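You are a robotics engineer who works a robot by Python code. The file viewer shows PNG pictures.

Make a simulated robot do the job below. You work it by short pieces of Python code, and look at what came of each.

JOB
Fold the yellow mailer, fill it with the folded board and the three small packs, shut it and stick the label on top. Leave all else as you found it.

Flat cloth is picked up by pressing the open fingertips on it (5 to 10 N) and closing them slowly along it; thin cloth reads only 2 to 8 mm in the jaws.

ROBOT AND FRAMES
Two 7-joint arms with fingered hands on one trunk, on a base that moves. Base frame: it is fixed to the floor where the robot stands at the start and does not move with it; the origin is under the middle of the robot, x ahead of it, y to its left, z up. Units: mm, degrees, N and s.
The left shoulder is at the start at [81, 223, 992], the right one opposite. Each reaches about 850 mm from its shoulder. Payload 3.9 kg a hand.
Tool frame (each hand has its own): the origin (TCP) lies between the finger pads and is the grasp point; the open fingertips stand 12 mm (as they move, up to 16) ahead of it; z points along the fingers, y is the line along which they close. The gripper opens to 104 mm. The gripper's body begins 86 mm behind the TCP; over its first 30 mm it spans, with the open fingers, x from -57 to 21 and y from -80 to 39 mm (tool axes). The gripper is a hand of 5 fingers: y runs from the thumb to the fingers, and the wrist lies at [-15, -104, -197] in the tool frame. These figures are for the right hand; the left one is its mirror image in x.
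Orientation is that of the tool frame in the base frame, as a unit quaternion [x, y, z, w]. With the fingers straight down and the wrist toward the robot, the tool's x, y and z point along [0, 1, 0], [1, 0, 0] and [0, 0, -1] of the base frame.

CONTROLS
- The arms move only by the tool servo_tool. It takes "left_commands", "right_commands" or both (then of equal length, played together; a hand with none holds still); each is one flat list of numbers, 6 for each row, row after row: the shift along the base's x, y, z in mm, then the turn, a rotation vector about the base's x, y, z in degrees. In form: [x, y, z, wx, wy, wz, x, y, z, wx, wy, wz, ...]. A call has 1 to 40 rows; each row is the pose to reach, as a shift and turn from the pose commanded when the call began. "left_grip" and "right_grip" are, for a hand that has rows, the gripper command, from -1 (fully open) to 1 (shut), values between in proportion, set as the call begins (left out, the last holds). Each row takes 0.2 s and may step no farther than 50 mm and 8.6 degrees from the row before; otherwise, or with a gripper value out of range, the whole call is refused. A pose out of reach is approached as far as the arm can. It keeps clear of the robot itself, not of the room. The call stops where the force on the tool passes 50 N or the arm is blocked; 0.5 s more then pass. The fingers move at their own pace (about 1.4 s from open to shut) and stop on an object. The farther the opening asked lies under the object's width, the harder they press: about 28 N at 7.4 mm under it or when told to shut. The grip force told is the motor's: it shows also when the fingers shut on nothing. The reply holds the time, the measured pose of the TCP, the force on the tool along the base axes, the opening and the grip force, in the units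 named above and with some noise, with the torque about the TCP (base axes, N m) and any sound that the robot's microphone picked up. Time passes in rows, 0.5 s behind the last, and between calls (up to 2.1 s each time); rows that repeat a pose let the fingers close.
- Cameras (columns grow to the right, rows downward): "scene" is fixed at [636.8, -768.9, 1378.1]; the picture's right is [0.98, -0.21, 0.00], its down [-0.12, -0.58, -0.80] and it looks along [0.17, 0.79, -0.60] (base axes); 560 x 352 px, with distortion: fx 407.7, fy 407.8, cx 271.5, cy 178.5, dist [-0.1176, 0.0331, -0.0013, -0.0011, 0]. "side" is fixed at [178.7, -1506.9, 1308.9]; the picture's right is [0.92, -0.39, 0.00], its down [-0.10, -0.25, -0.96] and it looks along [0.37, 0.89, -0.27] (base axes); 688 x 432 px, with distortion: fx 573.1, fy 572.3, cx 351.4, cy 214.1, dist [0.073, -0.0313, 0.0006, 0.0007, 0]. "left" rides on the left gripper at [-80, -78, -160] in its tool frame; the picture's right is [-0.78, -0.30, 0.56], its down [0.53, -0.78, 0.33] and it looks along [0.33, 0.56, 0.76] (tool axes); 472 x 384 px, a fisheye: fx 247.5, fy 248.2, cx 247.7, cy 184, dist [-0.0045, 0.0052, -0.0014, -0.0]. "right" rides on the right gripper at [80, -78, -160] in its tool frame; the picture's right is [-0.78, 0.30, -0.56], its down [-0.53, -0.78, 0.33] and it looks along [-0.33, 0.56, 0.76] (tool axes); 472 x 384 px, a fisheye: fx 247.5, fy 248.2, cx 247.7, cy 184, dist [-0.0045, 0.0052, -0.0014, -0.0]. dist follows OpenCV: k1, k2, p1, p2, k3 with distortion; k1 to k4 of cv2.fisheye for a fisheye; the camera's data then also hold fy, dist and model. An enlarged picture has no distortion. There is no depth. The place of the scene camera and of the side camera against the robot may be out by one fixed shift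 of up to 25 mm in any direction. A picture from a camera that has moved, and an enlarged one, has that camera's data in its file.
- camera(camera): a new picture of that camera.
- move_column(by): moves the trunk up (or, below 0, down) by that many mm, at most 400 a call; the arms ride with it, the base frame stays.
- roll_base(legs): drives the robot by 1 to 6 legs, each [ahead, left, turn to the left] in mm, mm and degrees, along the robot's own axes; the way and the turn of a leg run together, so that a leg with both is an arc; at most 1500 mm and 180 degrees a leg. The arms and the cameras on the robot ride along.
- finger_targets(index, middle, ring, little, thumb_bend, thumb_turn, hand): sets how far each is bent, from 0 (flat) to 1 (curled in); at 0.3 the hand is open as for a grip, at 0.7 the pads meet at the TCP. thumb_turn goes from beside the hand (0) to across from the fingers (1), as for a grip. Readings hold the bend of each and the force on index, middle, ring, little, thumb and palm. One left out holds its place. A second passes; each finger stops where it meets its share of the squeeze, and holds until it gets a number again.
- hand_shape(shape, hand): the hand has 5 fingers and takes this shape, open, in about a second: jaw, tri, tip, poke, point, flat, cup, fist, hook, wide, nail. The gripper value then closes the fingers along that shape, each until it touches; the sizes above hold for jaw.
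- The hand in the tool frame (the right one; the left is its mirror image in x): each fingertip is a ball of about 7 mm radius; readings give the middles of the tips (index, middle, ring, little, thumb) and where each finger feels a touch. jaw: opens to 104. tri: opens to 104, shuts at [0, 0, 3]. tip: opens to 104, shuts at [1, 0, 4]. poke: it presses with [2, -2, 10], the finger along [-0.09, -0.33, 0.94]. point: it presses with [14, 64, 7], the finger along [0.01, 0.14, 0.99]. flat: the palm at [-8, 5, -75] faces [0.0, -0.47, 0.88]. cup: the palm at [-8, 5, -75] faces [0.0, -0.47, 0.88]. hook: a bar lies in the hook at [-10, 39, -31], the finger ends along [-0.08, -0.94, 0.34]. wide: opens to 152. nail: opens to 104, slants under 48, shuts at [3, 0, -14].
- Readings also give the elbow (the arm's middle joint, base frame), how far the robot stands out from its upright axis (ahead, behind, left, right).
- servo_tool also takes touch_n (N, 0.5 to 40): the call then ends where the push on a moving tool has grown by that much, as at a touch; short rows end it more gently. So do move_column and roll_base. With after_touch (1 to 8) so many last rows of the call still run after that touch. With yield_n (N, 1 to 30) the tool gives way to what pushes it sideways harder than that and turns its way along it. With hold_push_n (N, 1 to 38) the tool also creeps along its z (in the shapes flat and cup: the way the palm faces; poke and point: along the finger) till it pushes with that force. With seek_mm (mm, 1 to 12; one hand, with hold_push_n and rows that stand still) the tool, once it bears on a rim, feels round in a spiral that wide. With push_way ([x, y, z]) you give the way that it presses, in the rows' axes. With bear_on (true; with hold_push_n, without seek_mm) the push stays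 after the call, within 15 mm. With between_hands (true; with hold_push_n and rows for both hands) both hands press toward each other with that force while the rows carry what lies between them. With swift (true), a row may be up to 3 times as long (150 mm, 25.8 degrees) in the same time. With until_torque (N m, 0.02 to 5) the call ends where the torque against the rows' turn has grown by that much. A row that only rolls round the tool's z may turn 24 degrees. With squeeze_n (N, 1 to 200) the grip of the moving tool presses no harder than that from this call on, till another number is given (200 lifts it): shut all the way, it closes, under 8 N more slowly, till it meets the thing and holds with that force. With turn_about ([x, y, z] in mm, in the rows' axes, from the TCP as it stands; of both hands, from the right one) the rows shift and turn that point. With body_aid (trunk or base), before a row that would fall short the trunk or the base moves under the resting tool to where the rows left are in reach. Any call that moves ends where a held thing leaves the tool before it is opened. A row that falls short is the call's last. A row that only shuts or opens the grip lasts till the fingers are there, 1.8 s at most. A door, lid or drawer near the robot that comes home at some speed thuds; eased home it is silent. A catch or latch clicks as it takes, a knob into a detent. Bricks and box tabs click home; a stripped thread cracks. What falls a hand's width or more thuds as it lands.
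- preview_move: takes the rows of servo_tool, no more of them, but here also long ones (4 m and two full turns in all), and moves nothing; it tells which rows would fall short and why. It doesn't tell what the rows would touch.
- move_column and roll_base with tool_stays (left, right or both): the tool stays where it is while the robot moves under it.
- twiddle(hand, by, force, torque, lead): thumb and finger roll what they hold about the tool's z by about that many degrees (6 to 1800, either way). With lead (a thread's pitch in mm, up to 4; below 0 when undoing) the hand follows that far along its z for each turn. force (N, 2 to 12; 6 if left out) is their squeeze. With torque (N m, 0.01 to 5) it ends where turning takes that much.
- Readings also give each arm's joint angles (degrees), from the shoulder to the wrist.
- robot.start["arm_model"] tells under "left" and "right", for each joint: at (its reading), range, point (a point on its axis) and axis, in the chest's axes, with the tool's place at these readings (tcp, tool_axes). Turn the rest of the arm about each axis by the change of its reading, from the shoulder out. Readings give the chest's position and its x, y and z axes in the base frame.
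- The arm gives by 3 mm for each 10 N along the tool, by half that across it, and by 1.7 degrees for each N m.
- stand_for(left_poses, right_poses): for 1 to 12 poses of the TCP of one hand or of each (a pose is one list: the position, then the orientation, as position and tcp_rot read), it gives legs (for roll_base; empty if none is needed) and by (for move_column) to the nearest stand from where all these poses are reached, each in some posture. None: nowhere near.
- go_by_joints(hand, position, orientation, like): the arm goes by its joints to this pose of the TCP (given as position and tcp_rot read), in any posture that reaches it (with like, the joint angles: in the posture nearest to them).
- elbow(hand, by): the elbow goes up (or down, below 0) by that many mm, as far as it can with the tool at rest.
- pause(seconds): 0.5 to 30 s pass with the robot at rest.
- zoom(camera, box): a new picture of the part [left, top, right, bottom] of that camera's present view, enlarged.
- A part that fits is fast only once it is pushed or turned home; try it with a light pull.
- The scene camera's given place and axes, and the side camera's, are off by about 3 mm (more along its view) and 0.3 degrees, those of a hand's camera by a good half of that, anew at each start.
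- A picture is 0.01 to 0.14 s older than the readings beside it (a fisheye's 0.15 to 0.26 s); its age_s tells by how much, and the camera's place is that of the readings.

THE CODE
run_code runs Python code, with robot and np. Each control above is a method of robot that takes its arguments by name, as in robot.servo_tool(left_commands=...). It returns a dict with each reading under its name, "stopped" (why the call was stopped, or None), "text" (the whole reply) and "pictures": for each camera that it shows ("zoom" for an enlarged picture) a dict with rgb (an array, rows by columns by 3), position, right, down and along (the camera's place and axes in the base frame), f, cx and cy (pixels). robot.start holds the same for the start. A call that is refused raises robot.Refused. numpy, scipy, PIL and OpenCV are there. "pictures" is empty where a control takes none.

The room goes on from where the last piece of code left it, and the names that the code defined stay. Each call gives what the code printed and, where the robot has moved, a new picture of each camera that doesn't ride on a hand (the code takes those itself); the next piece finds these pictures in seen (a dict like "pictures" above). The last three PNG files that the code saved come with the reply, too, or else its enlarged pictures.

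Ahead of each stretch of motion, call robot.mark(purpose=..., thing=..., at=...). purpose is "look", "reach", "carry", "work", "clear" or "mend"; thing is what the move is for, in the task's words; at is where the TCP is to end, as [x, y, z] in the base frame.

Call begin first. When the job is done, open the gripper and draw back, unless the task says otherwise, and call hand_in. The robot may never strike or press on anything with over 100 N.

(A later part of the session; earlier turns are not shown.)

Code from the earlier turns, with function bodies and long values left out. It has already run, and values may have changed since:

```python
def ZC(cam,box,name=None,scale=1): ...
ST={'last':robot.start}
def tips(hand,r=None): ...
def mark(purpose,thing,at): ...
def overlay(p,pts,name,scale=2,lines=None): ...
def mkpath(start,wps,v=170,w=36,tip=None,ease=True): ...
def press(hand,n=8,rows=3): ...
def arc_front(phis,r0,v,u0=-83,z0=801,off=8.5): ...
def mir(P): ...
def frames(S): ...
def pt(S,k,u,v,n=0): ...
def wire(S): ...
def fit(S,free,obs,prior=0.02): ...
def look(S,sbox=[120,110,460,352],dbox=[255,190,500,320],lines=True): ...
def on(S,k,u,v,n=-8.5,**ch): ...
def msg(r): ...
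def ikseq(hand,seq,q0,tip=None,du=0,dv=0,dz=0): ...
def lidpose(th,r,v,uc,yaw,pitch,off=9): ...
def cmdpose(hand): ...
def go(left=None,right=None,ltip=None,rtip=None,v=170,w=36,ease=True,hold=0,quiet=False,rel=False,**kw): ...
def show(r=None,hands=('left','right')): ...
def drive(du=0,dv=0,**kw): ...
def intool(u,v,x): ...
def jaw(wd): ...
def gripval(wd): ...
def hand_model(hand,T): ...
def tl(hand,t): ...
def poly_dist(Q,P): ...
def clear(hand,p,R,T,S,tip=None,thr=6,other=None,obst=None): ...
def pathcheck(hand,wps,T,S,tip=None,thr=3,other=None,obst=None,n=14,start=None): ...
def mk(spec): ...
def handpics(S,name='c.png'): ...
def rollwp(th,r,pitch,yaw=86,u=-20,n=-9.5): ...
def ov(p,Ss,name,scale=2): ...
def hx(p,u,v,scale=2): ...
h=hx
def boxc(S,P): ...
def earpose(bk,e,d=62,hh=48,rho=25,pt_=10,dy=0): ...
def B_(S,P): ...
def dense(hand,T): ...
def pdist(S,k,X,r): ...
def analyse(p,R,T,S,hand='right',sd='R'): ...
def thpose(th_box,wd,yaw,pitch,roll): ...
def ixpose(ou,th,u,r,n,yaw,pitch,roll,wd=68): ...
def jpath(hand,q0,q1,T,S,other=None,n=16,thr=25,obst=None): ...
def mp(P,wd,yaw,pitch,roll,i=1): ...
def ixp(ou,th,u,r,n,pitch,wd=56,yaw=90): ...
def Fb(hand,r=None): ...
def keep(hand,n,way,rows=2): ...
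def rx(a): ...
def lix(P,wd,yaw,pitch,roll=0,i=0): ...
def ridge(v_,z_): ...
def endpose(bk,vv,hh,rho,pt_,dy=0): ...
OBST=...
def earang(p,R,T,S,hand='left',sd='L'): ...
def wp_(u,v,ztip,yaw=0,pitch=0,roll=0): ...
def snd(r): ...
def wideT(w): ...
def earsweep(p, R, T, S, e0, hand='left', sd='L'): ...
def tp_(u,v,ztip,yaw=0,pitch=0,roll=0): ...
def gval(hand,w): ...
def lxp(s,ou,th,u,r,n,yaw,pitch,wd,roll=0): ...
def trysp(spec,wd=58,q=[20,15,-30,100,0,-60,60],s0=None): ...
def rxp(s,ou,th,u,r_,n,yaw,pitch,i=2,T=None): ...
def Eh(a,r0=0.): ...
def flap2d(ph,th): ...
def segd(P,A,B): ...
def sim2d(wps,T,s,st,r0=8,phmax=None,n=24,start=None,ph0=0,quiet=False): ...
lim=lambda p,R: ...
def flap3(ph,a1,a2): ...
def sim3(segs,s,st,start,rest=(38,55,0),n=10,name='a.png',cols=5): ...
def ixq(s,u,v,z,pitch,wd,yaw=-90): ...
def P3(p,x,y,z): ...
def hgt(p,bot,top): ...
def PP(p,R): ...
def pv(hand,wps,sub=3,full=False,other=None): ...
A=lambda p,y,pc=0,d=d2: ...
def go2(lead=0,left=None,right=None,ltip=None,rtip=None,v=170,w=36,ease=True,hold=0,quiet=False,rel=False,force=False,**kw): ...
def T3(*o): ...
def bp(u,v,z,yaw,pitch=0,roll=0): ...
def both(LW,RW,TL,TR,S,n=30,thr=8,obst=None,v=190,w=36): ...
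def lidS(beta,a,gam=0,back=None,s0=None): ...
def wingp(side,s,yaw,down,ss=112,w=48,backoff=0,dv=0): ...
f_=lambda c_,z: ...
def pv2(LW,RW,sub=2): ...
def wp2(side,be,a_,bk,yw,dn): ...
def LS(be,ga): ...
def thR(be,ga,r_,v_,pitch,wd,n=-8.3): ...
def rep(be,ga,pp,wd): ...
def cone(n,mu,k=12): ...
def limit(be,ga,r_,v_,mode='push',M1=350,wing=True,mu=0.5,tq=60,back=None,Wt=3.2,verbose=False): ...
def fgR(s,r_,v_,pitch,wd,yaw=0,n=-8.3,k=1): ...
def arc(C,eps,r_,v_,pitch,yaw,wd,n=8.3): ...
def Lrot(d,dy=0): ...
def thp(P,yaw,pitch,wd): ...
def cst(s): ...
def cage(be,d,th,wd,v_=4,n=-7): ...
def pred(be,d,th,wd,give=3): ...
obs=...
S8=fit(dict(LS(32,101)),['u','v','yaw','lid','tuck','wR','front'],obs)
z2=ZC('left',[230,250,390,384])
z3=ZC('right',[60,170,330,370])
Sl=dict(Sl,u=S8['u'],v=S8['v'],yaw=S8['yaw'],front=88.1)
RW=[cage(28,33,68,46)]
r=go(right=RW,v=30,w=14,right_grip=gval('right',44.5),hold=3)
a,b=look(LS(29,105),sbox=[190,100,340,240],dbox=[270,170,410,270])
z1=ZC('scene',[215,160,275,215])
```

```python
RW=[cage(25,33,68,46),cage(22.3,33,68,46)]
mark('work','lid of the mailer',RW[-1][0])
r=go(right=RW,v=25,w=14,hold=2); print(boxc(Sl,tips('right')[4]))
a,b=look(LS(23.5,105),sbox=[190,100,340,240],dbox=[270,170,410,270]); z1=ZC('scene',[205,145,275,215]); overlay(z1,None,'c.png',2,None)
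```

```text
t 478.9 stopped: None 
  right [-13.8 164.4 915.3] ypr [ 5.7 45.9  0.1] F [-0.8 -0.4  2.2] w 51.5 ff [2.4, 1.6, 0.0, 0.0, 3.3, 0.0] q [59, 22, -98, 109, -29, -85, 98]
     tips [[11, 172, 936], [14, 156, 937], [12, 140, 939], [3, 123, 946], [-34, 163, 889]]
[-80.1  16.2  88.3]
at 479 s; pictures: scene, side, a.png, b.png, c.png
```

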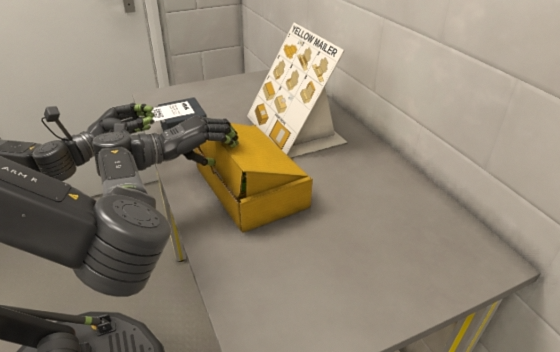

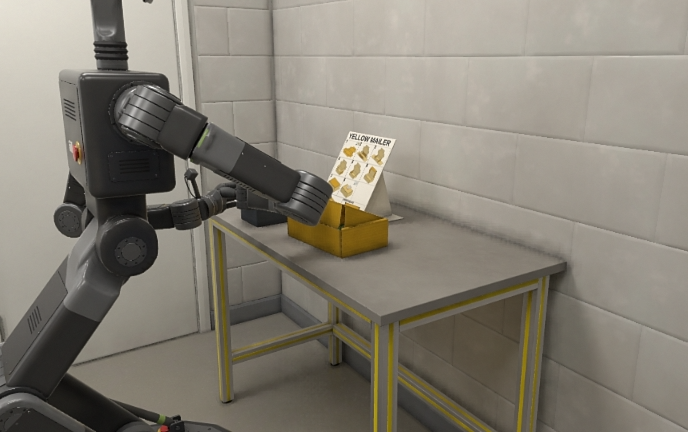

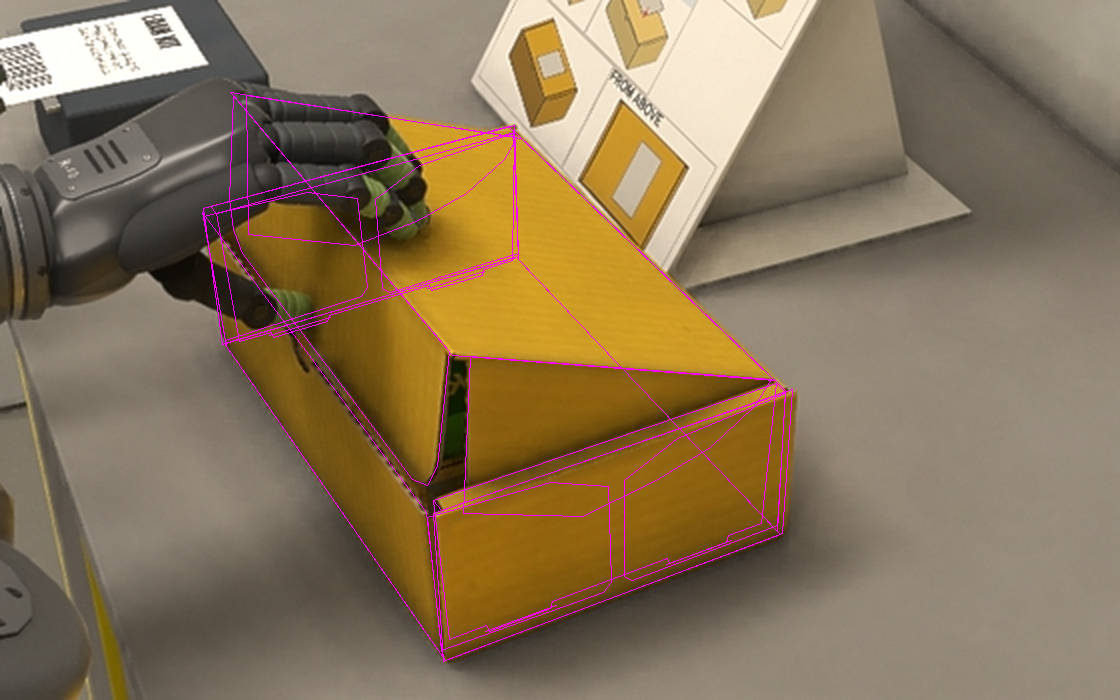

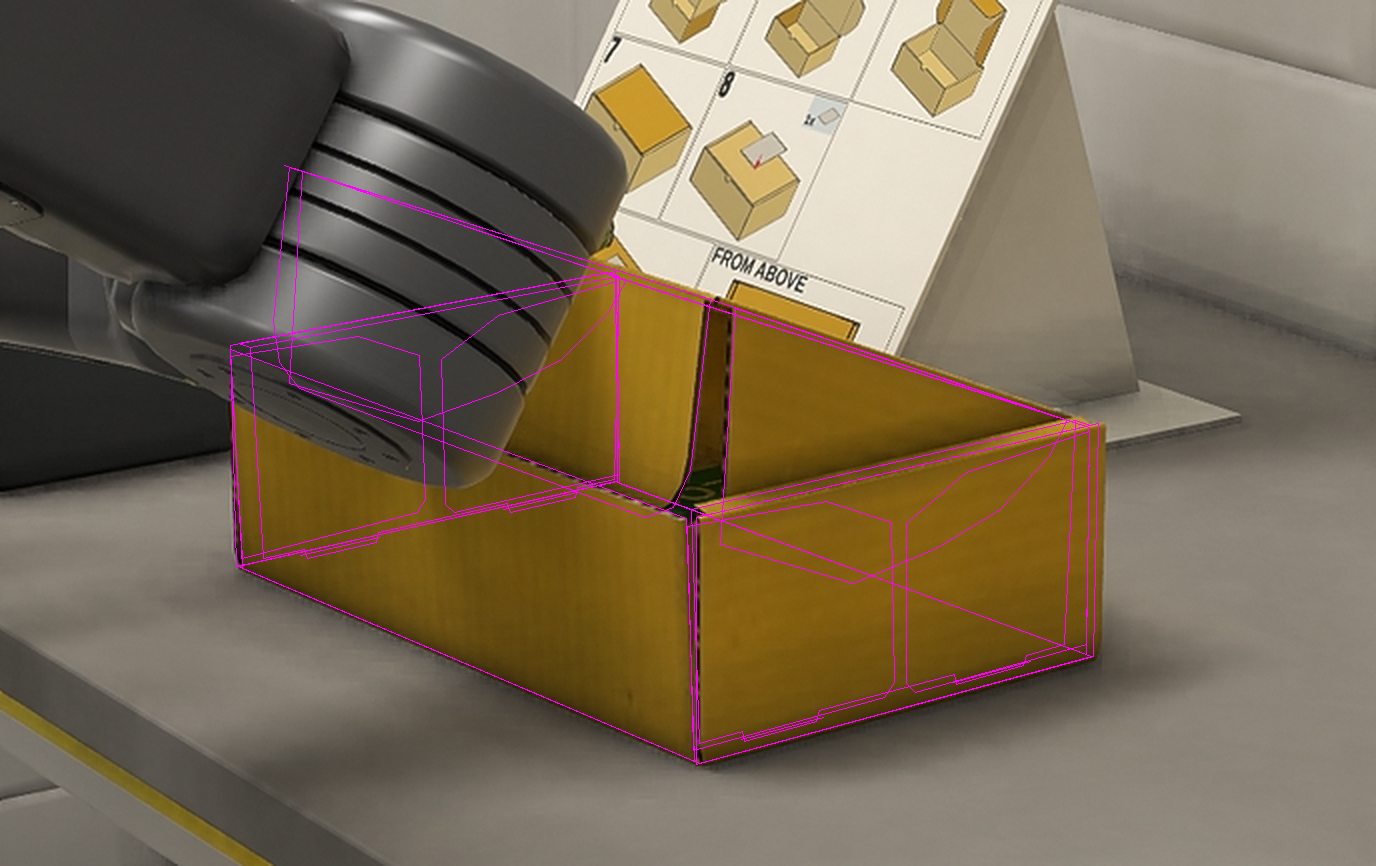

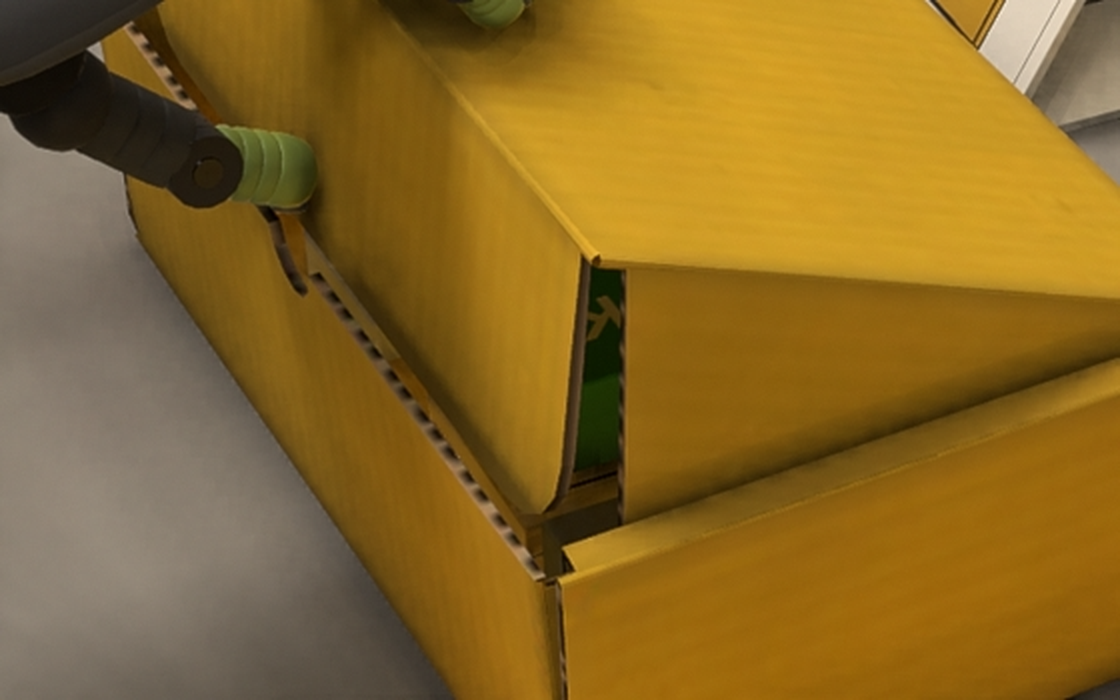

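```python
seq=[(18.5,54),(12,35),(6,21),(2,14)]
RW=[cage(be,33,th,46) for be,th in seq]
f_,_=mkpath(cmdpose('right'),RW,40,25,None,False)
for s_ in np.linspace(0,1,11):
    p_,R_=f_(s_); T=boxc(Sl,p_+R_@jaw(46)[4]); print(T.round(),boxc(Sl,p_+R_@jaw(46)[1]).round(),[x for x in clear('right',p_,R_,jaw(46),LS(0,90),thr=4).split(', ') if 'front' in x])
mark('work','lid of the mailer',RW[-1][0])
r=go(right=RW,v=40,w=25,hold=2); print(boxc(Sl,tips('right')[1]))
a,b=look(LS(2.5,93),sbox=[190,100,340,240],dbox=[270,170,410,270])
```

```text
[-77.  15.  89.] [-34.   4. 132.] ['front/thumb2 3']
[-81.  15.  90.] [-35.   4. 130.] ['front/thumb2 2']
[-85.  15.  90.] [-36.   4. 127.] ['front/thumb2 2']
[-88.  15.  90.] [-37.   4. 124.] ['front/thumb2 3']
[-91.  15.  90.] [-39.   4. 121.] []
[-95.  15.  90.] [-40.   4. 117.] []
[-97.  15.  89.] [-41.   4. 113.] []
[-100.   15.   87.] [-43.   4. 108.] []
[-103.   15.   85.] [-44.   4. 102.] []
[-105.   15.   82.] [-45.   4.  96.] []
[-106.   15.   78.] [-46.   4.  89.] []
t 480.4 stopped: stopped in row 6 (right hand): the held thing left the tool; the commanded pose is now the measured one 
  right [-21.1 163.2 910.2] ypr [ 5.6 31.2 -0.3] F [ 0.   0.1 -0.5] w 42.0 ff [0.0, 0.0, 0.1, 0.0, 0.0, 0.0] q [61, 22, -92, 112, -9, -85, 90]
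     tips [[6, 172, 921], [6, 155, 923], [7, 140, 926], [3, 122, 937], [-44, 161, 892]]
[-40.2   4.4 121.5]
at 480 s; pictures: scene, side, a.png, b.png
```

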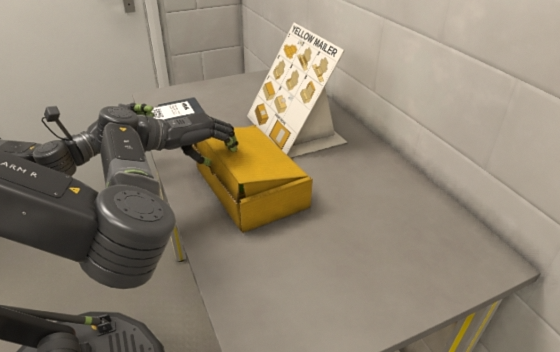

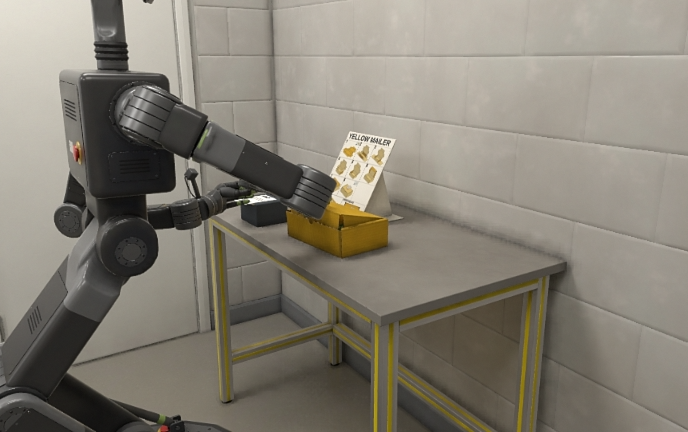

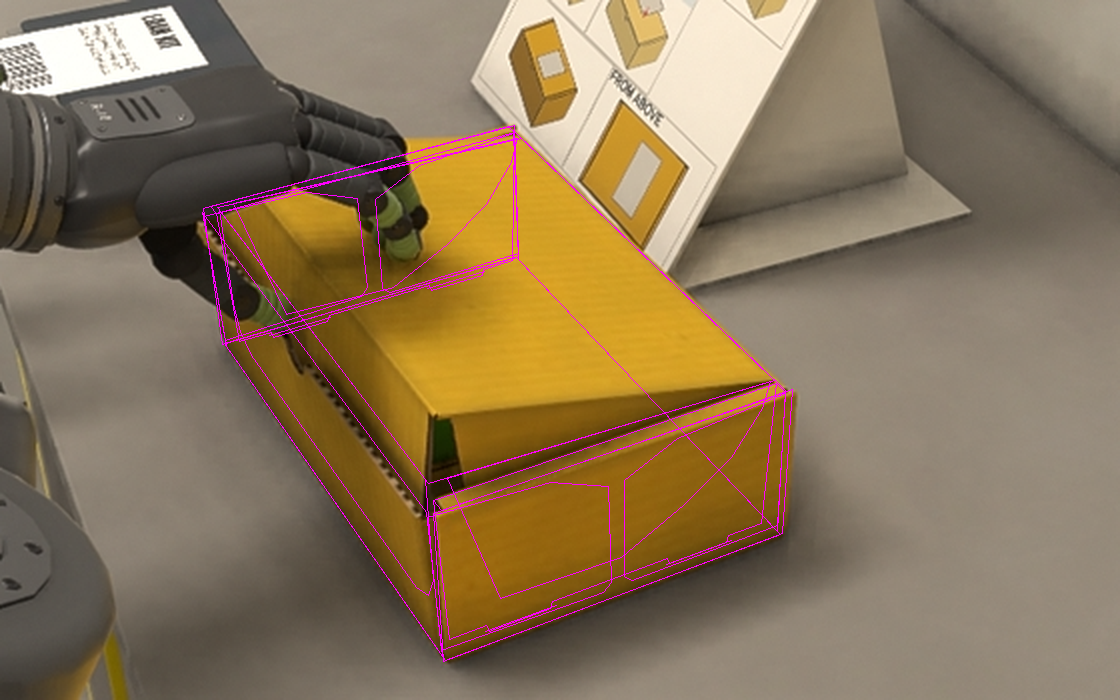

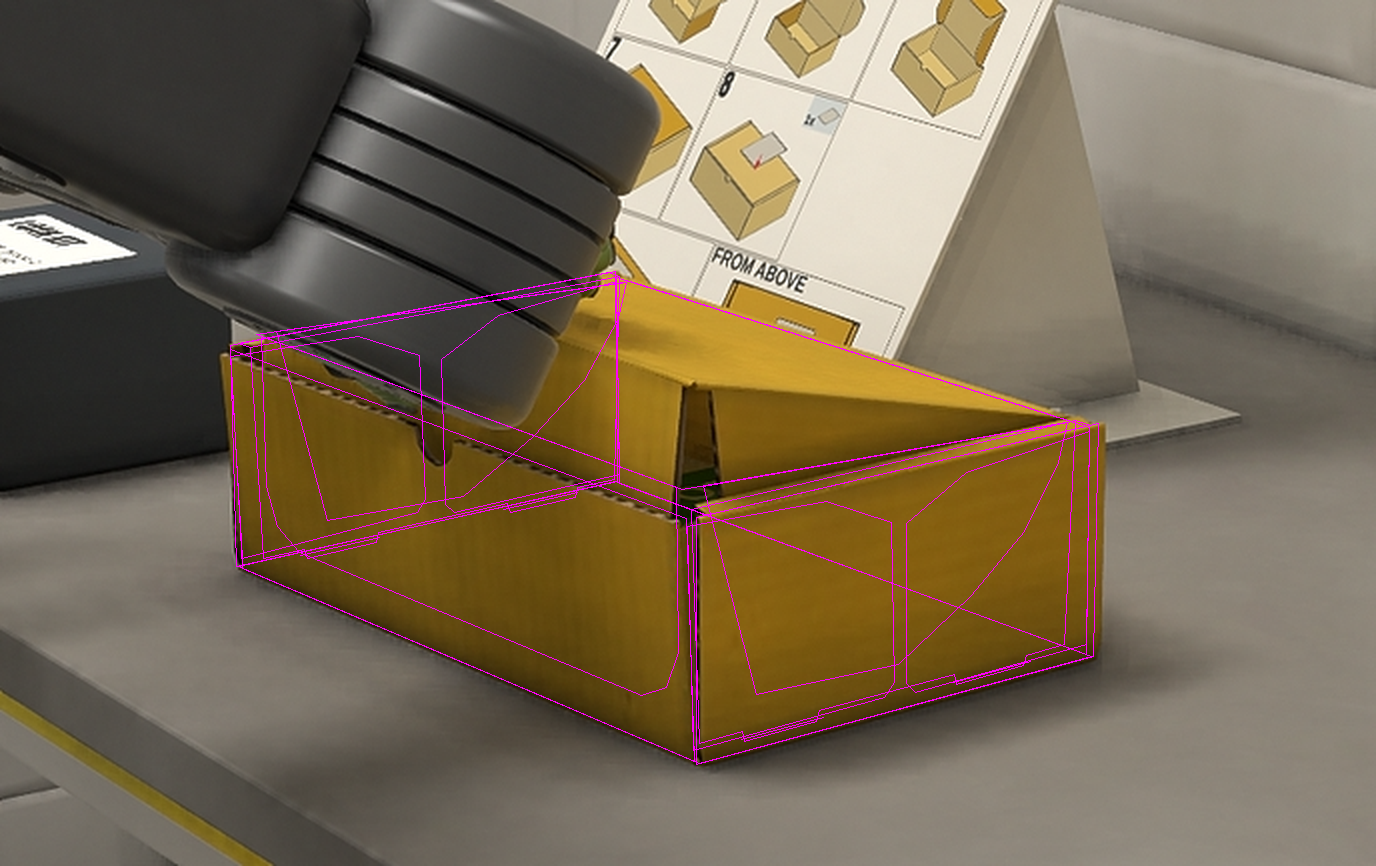

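```python
seq=[(12.5,35),(7,23),(2.5,15)]
RW=[cage(be,31,th,52) for be,th in seq]
mark('work','lid of the mailer',cage(0,31,12,52)[0])
r=go(right=RW,v=40,w=25,right_grip=gval('right',52),hold=2); print(boxc(Sl,tips('right')[1]))
a,b=look(LS(2.5,93),sbox=[190,100,340,240],dbox=[270,170,410,270])
```

```text
t 482.2 stopped: None 
  right [-34.8 162.1 888. ] ypr [ 5.6 12.5  0.2] F [0.8 0.5 2.2] w 51.7 ff [0.0, 1.9, 0.1, 0.1, 0.1, 0.1] q [63, 21, -86, 109, 14, -84, 82]
     tips [[-3, 172, 891], [-2, 154, 892], [1, 139, 895], [0, 123, 908], [-68, 159, 878]]
[-48.9   4.2  91.1]
at 482 s; pictures: scene, side, a.png, b.png
```

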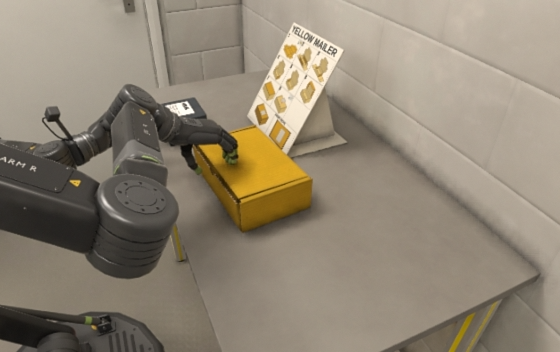

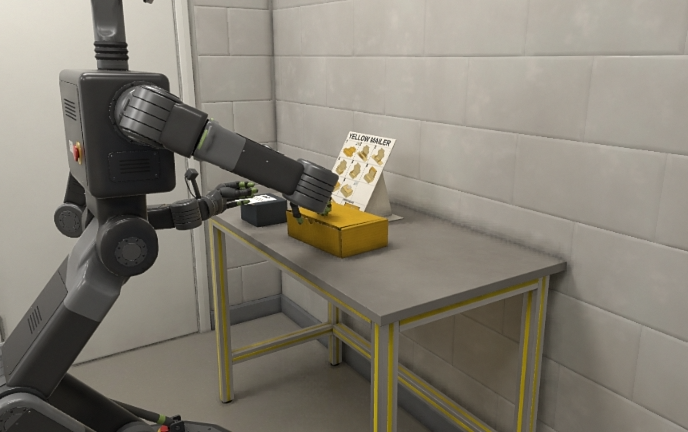

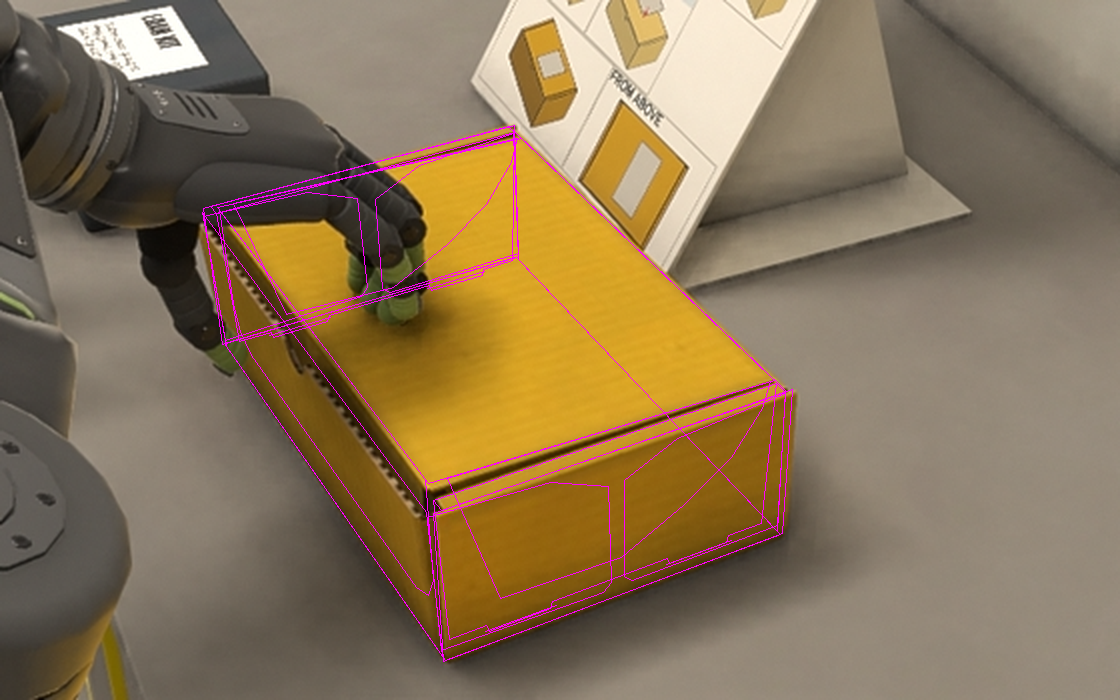

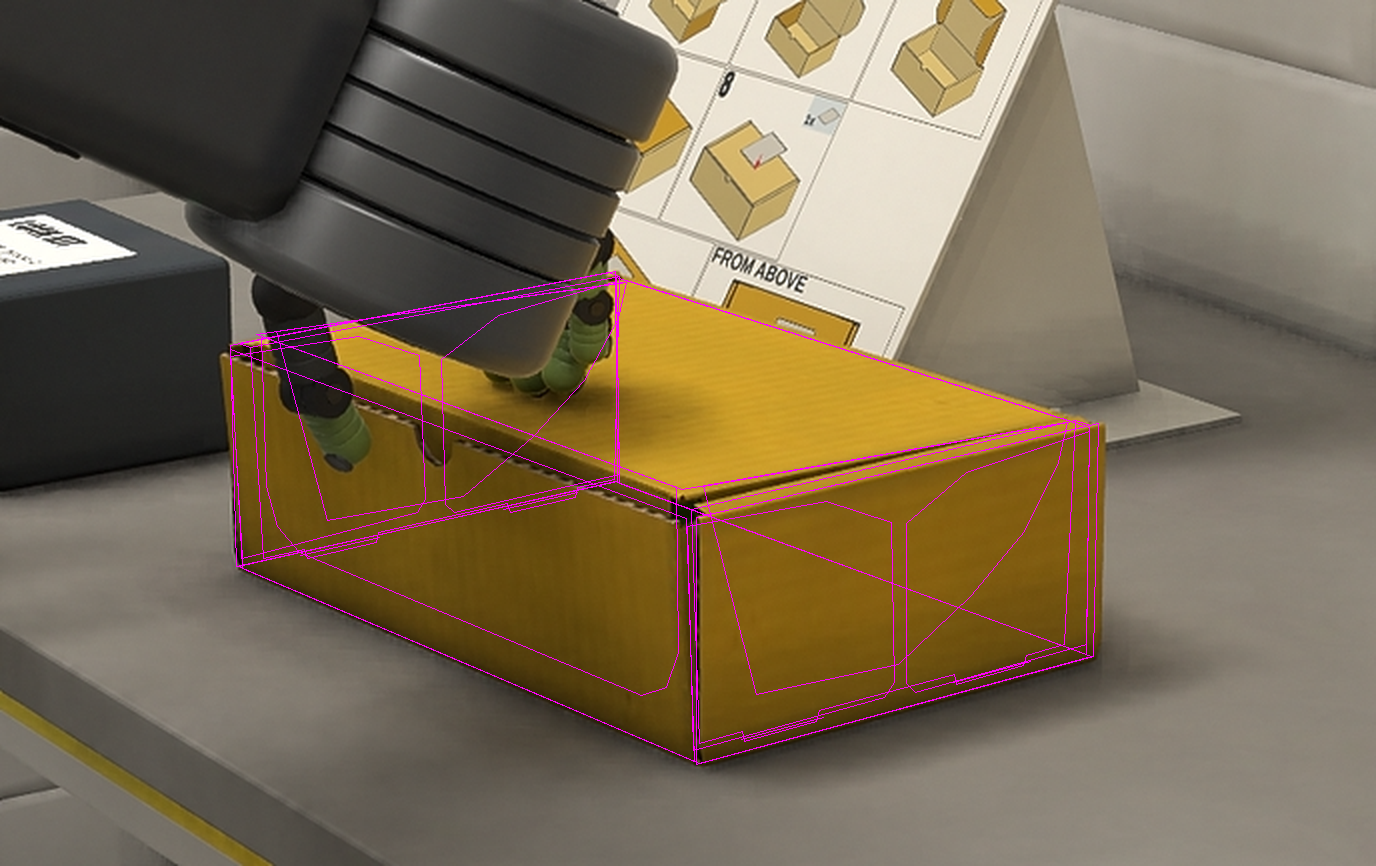

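```python
p_,R_=cmdpose('right')
r=go(right=[(p_+[0,0,-12],R_)],v=15,ease=False,touch_n=4); print(boxc(Sl,tips('right')[1]), snd(r) if False else '')
a,b=look(LS(0,92),sbox=[190,100,340,240],dbox=[270,170,410,270],lines=False)
```

```text
t 483.7 stopped: stopped in row 4 (right hand): the force on the tool changed by as much as was asked; the commanded pose now lies on the row's line, as far along as the tool got 
  right [-35.5 161.4 882.8] ypr [ 5.6 12.6  0.1] F [ 0.  -0.3  1.3] w 51.6 ff [0.1, 0.7, 0.0, 0.1, 0.0, 0.0] q [62, 21, -86, 109, 13, -83, 82]
     tips [[-3, 171, 886], [-3, 155, 885], [0, 138, 890], [-1, 122, 902], [-68, 158, 873]]
[-49.1   5.   84.4]
at 484 s; pictures: scene, side, a.png, b.png
```

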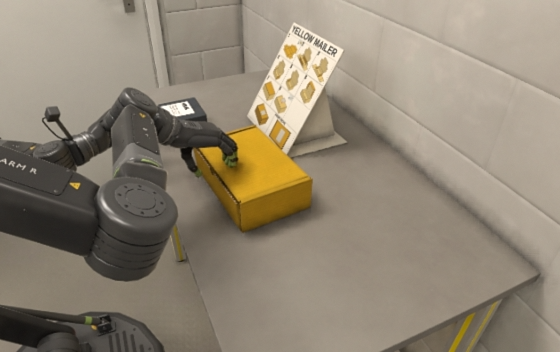

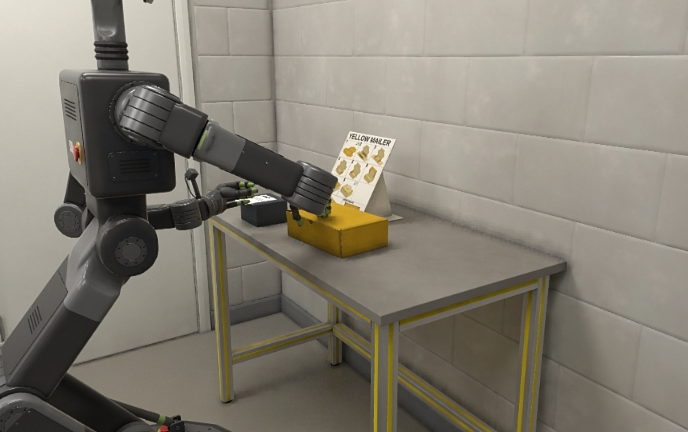

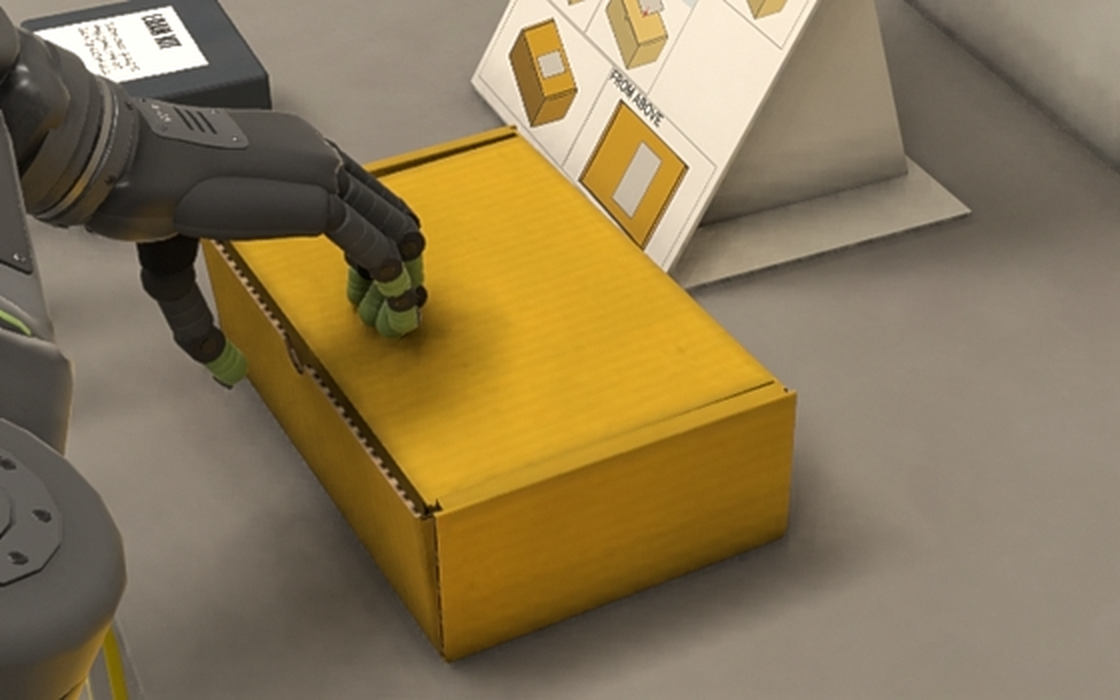

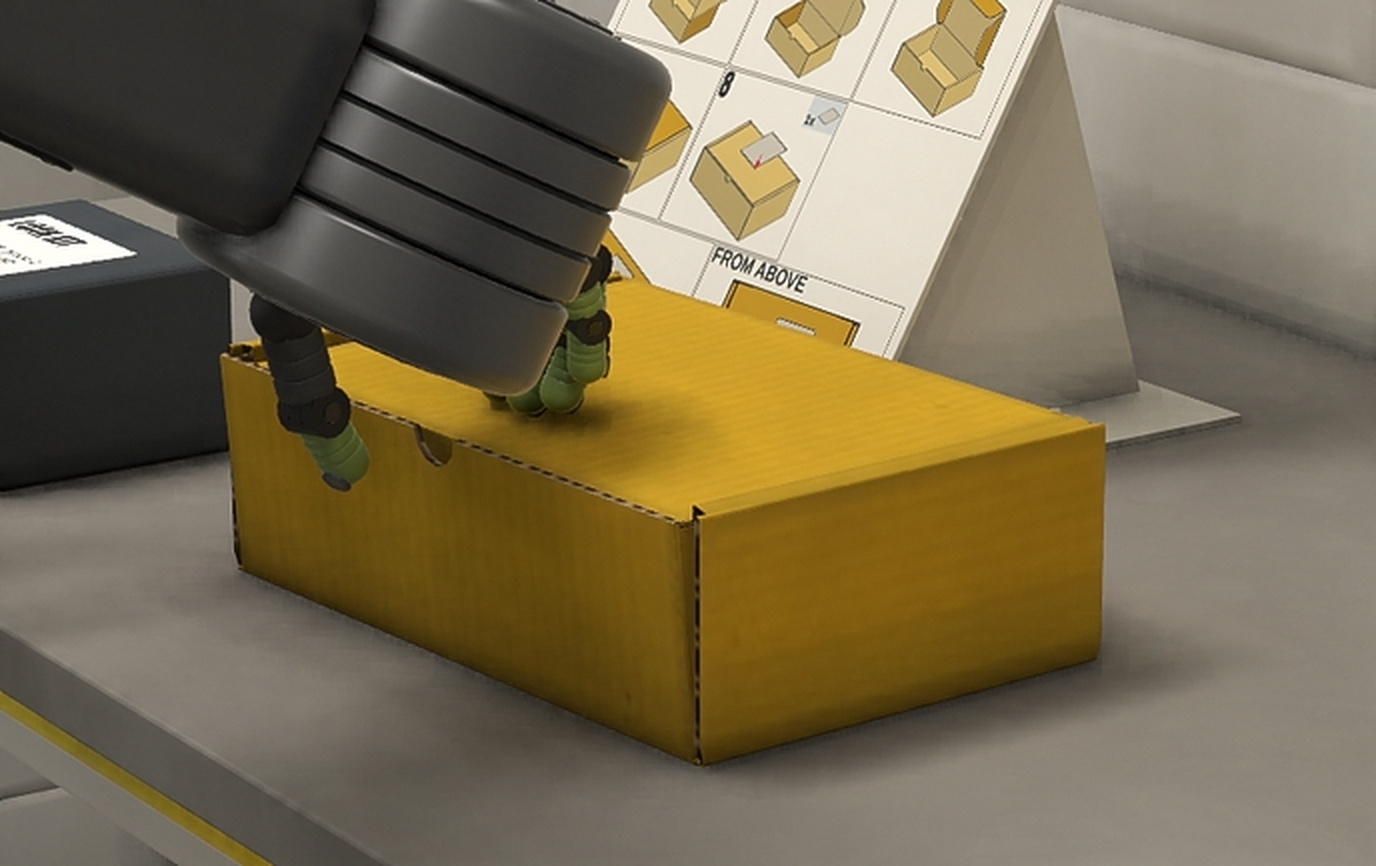

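```python
z1=ZC('scene',[150,85,215,130]); overlay(z1,None,'a.png',2,None)
z2=ZC('side',[225,180,300,232]); overlay(z2,None,'b.png',2,None)
z3=ZC('scene',[250,90,300,160]); overlay(z3,None,'c.png',2,None)
print(OBST)
print([ (j['range']) for j in robot.start['arm_model']['left']['joints']] if 'joints' in robot.start['arm_model']['left'] else robot.start['arm_model']['left'])
```

```text
{'label': (array([-52., 458., 838.]), array([[1., 0., 0.],
       [0., 1., 0.],
       [0., 0., 1.]]), array([73., 57., 38.])), 'card': (array([265.7, 350. , 916.8]), array([[ 0.9,  0. ,  0.4],
       [ 0. ,  1. ,  0. ],
       [-0.4,  0. ,  0.9]]), array([ 42., 140., 155.]))}
{'at': [95.93, 14.72, -39.06, 89.63, 40.06, -115.21, 42.24], 'range': [[-66.0, 170.0], [-23.0, 147.0], [-147.0, 147.0], [2.0, 144.0], [-164.0, 164.0], [-115.0, 115.0], [-172.0, 172.0]], 'point': [[38.0, 154.8, 0.1], [38.0, 224.3, 0.0], [132.6, 249.2, 10.0], [354.7, 295.3, 49.0], [382.0, 241.7, 127.4], [399.2, 116.9, 290.0], [442.3, 116.9, 255.7]], 'axis': [[-0.0003, -1.0, 0.0012], [-0.1052, 0.0012, 0.9944], [-0.9619, -0.2539, -0.1015], [0.2623, -0.7517, -0.605], [-0.0836, 0.6069, -0.7903], [-0.418, -0.7413, -0.5251], [-0.7829, 0.0007, 0.6222]], 'slides': [False, False, False, False, False, False, False], 'tcp': [549.8, 101.7, 125.2], 'tool_axes': [[-0.0004, 1.0, -0.0016], [0.968, 0.0007, 0.2508], [0.2508, -0.0014, -0.968]]}
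at 484 s; pictures: a.png, b.png, c.png
```

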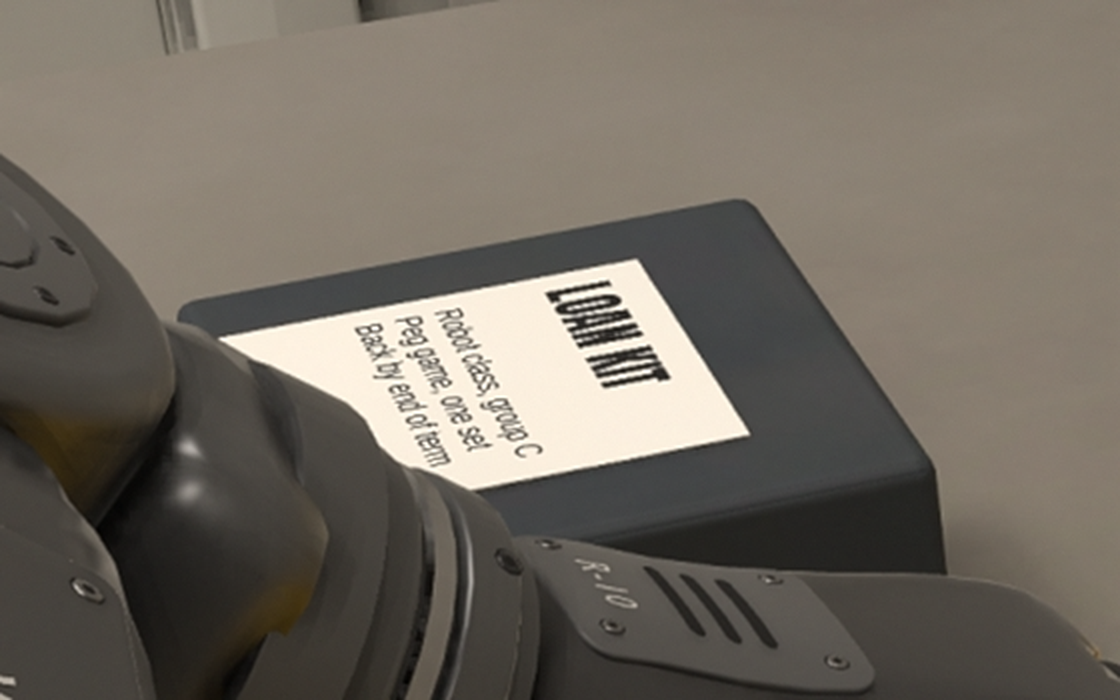

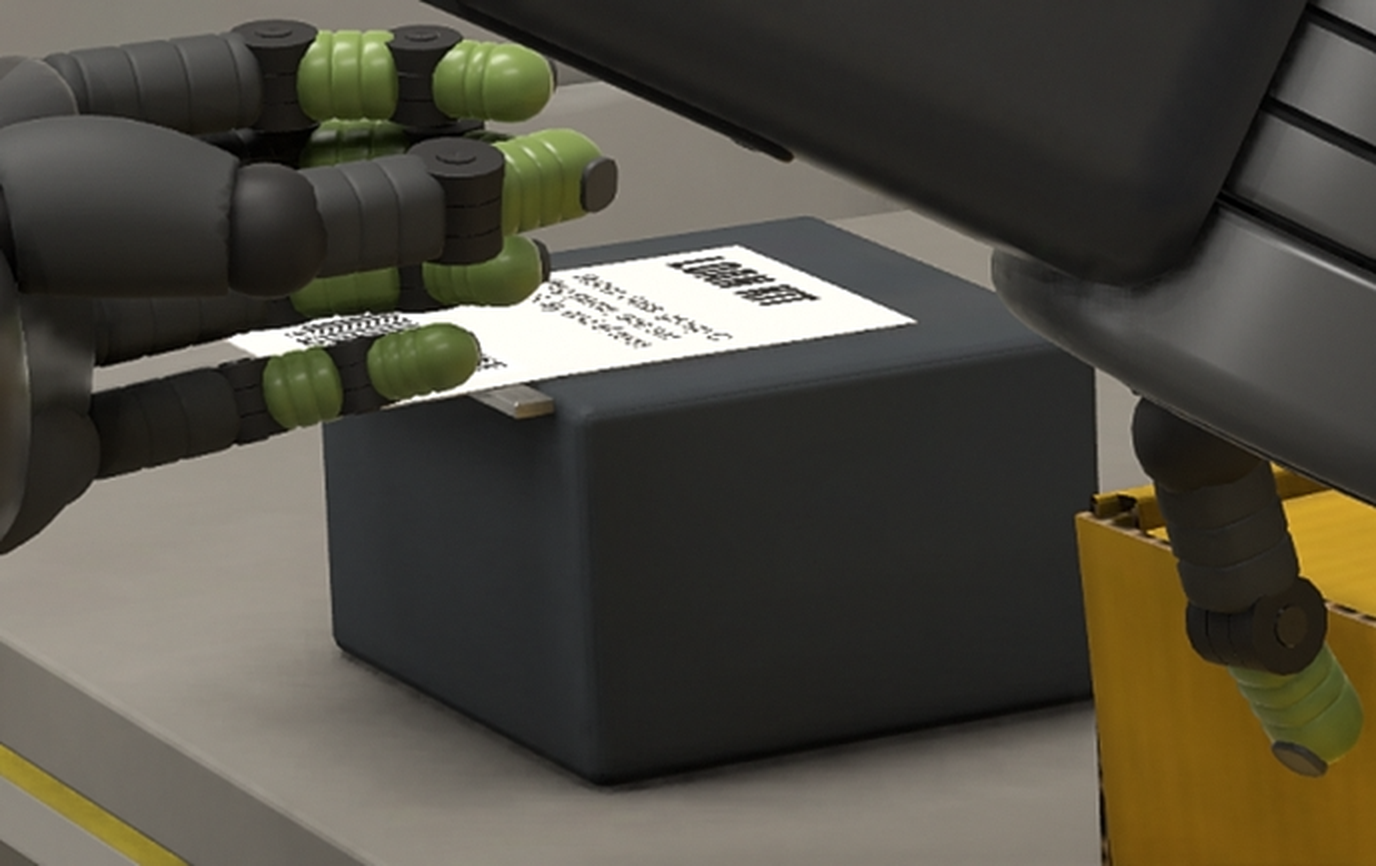

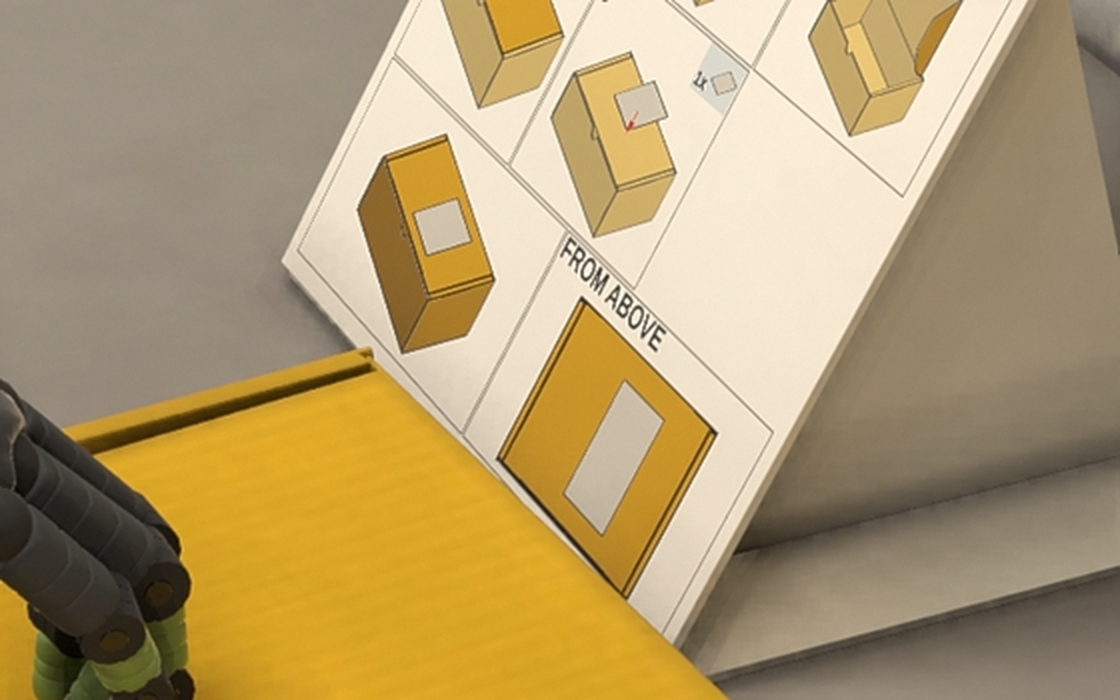

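```python
z3=ZC('scene',[264,116,286,137]); overlay(z3,None,'a.png',2,None)
L2,R2=handpics(None,'b.png')
import cv2
box=np.float32([(582,298),(717,432),(627,597),(499,459)]); lab=np.float32([(624,380),(664,421),(603,536),(564,494)])
H=cv2.getPerspectiveTransform(box,np.float32([(83,129),(83,-129),(-83,-129),(-83,129)]))
q=cv2.perspectiveTransform(lab[None],H)[0]; print(q.round(1),q.mean(0))
```

```text
[[ 56.5  19.2]
 [ 56.1 -57.9]
 [-60.  -58.8]
 [-59.7  19. ]] [ -1.8 -19.6]
at 484 s; pictures: a.png, b.png
```

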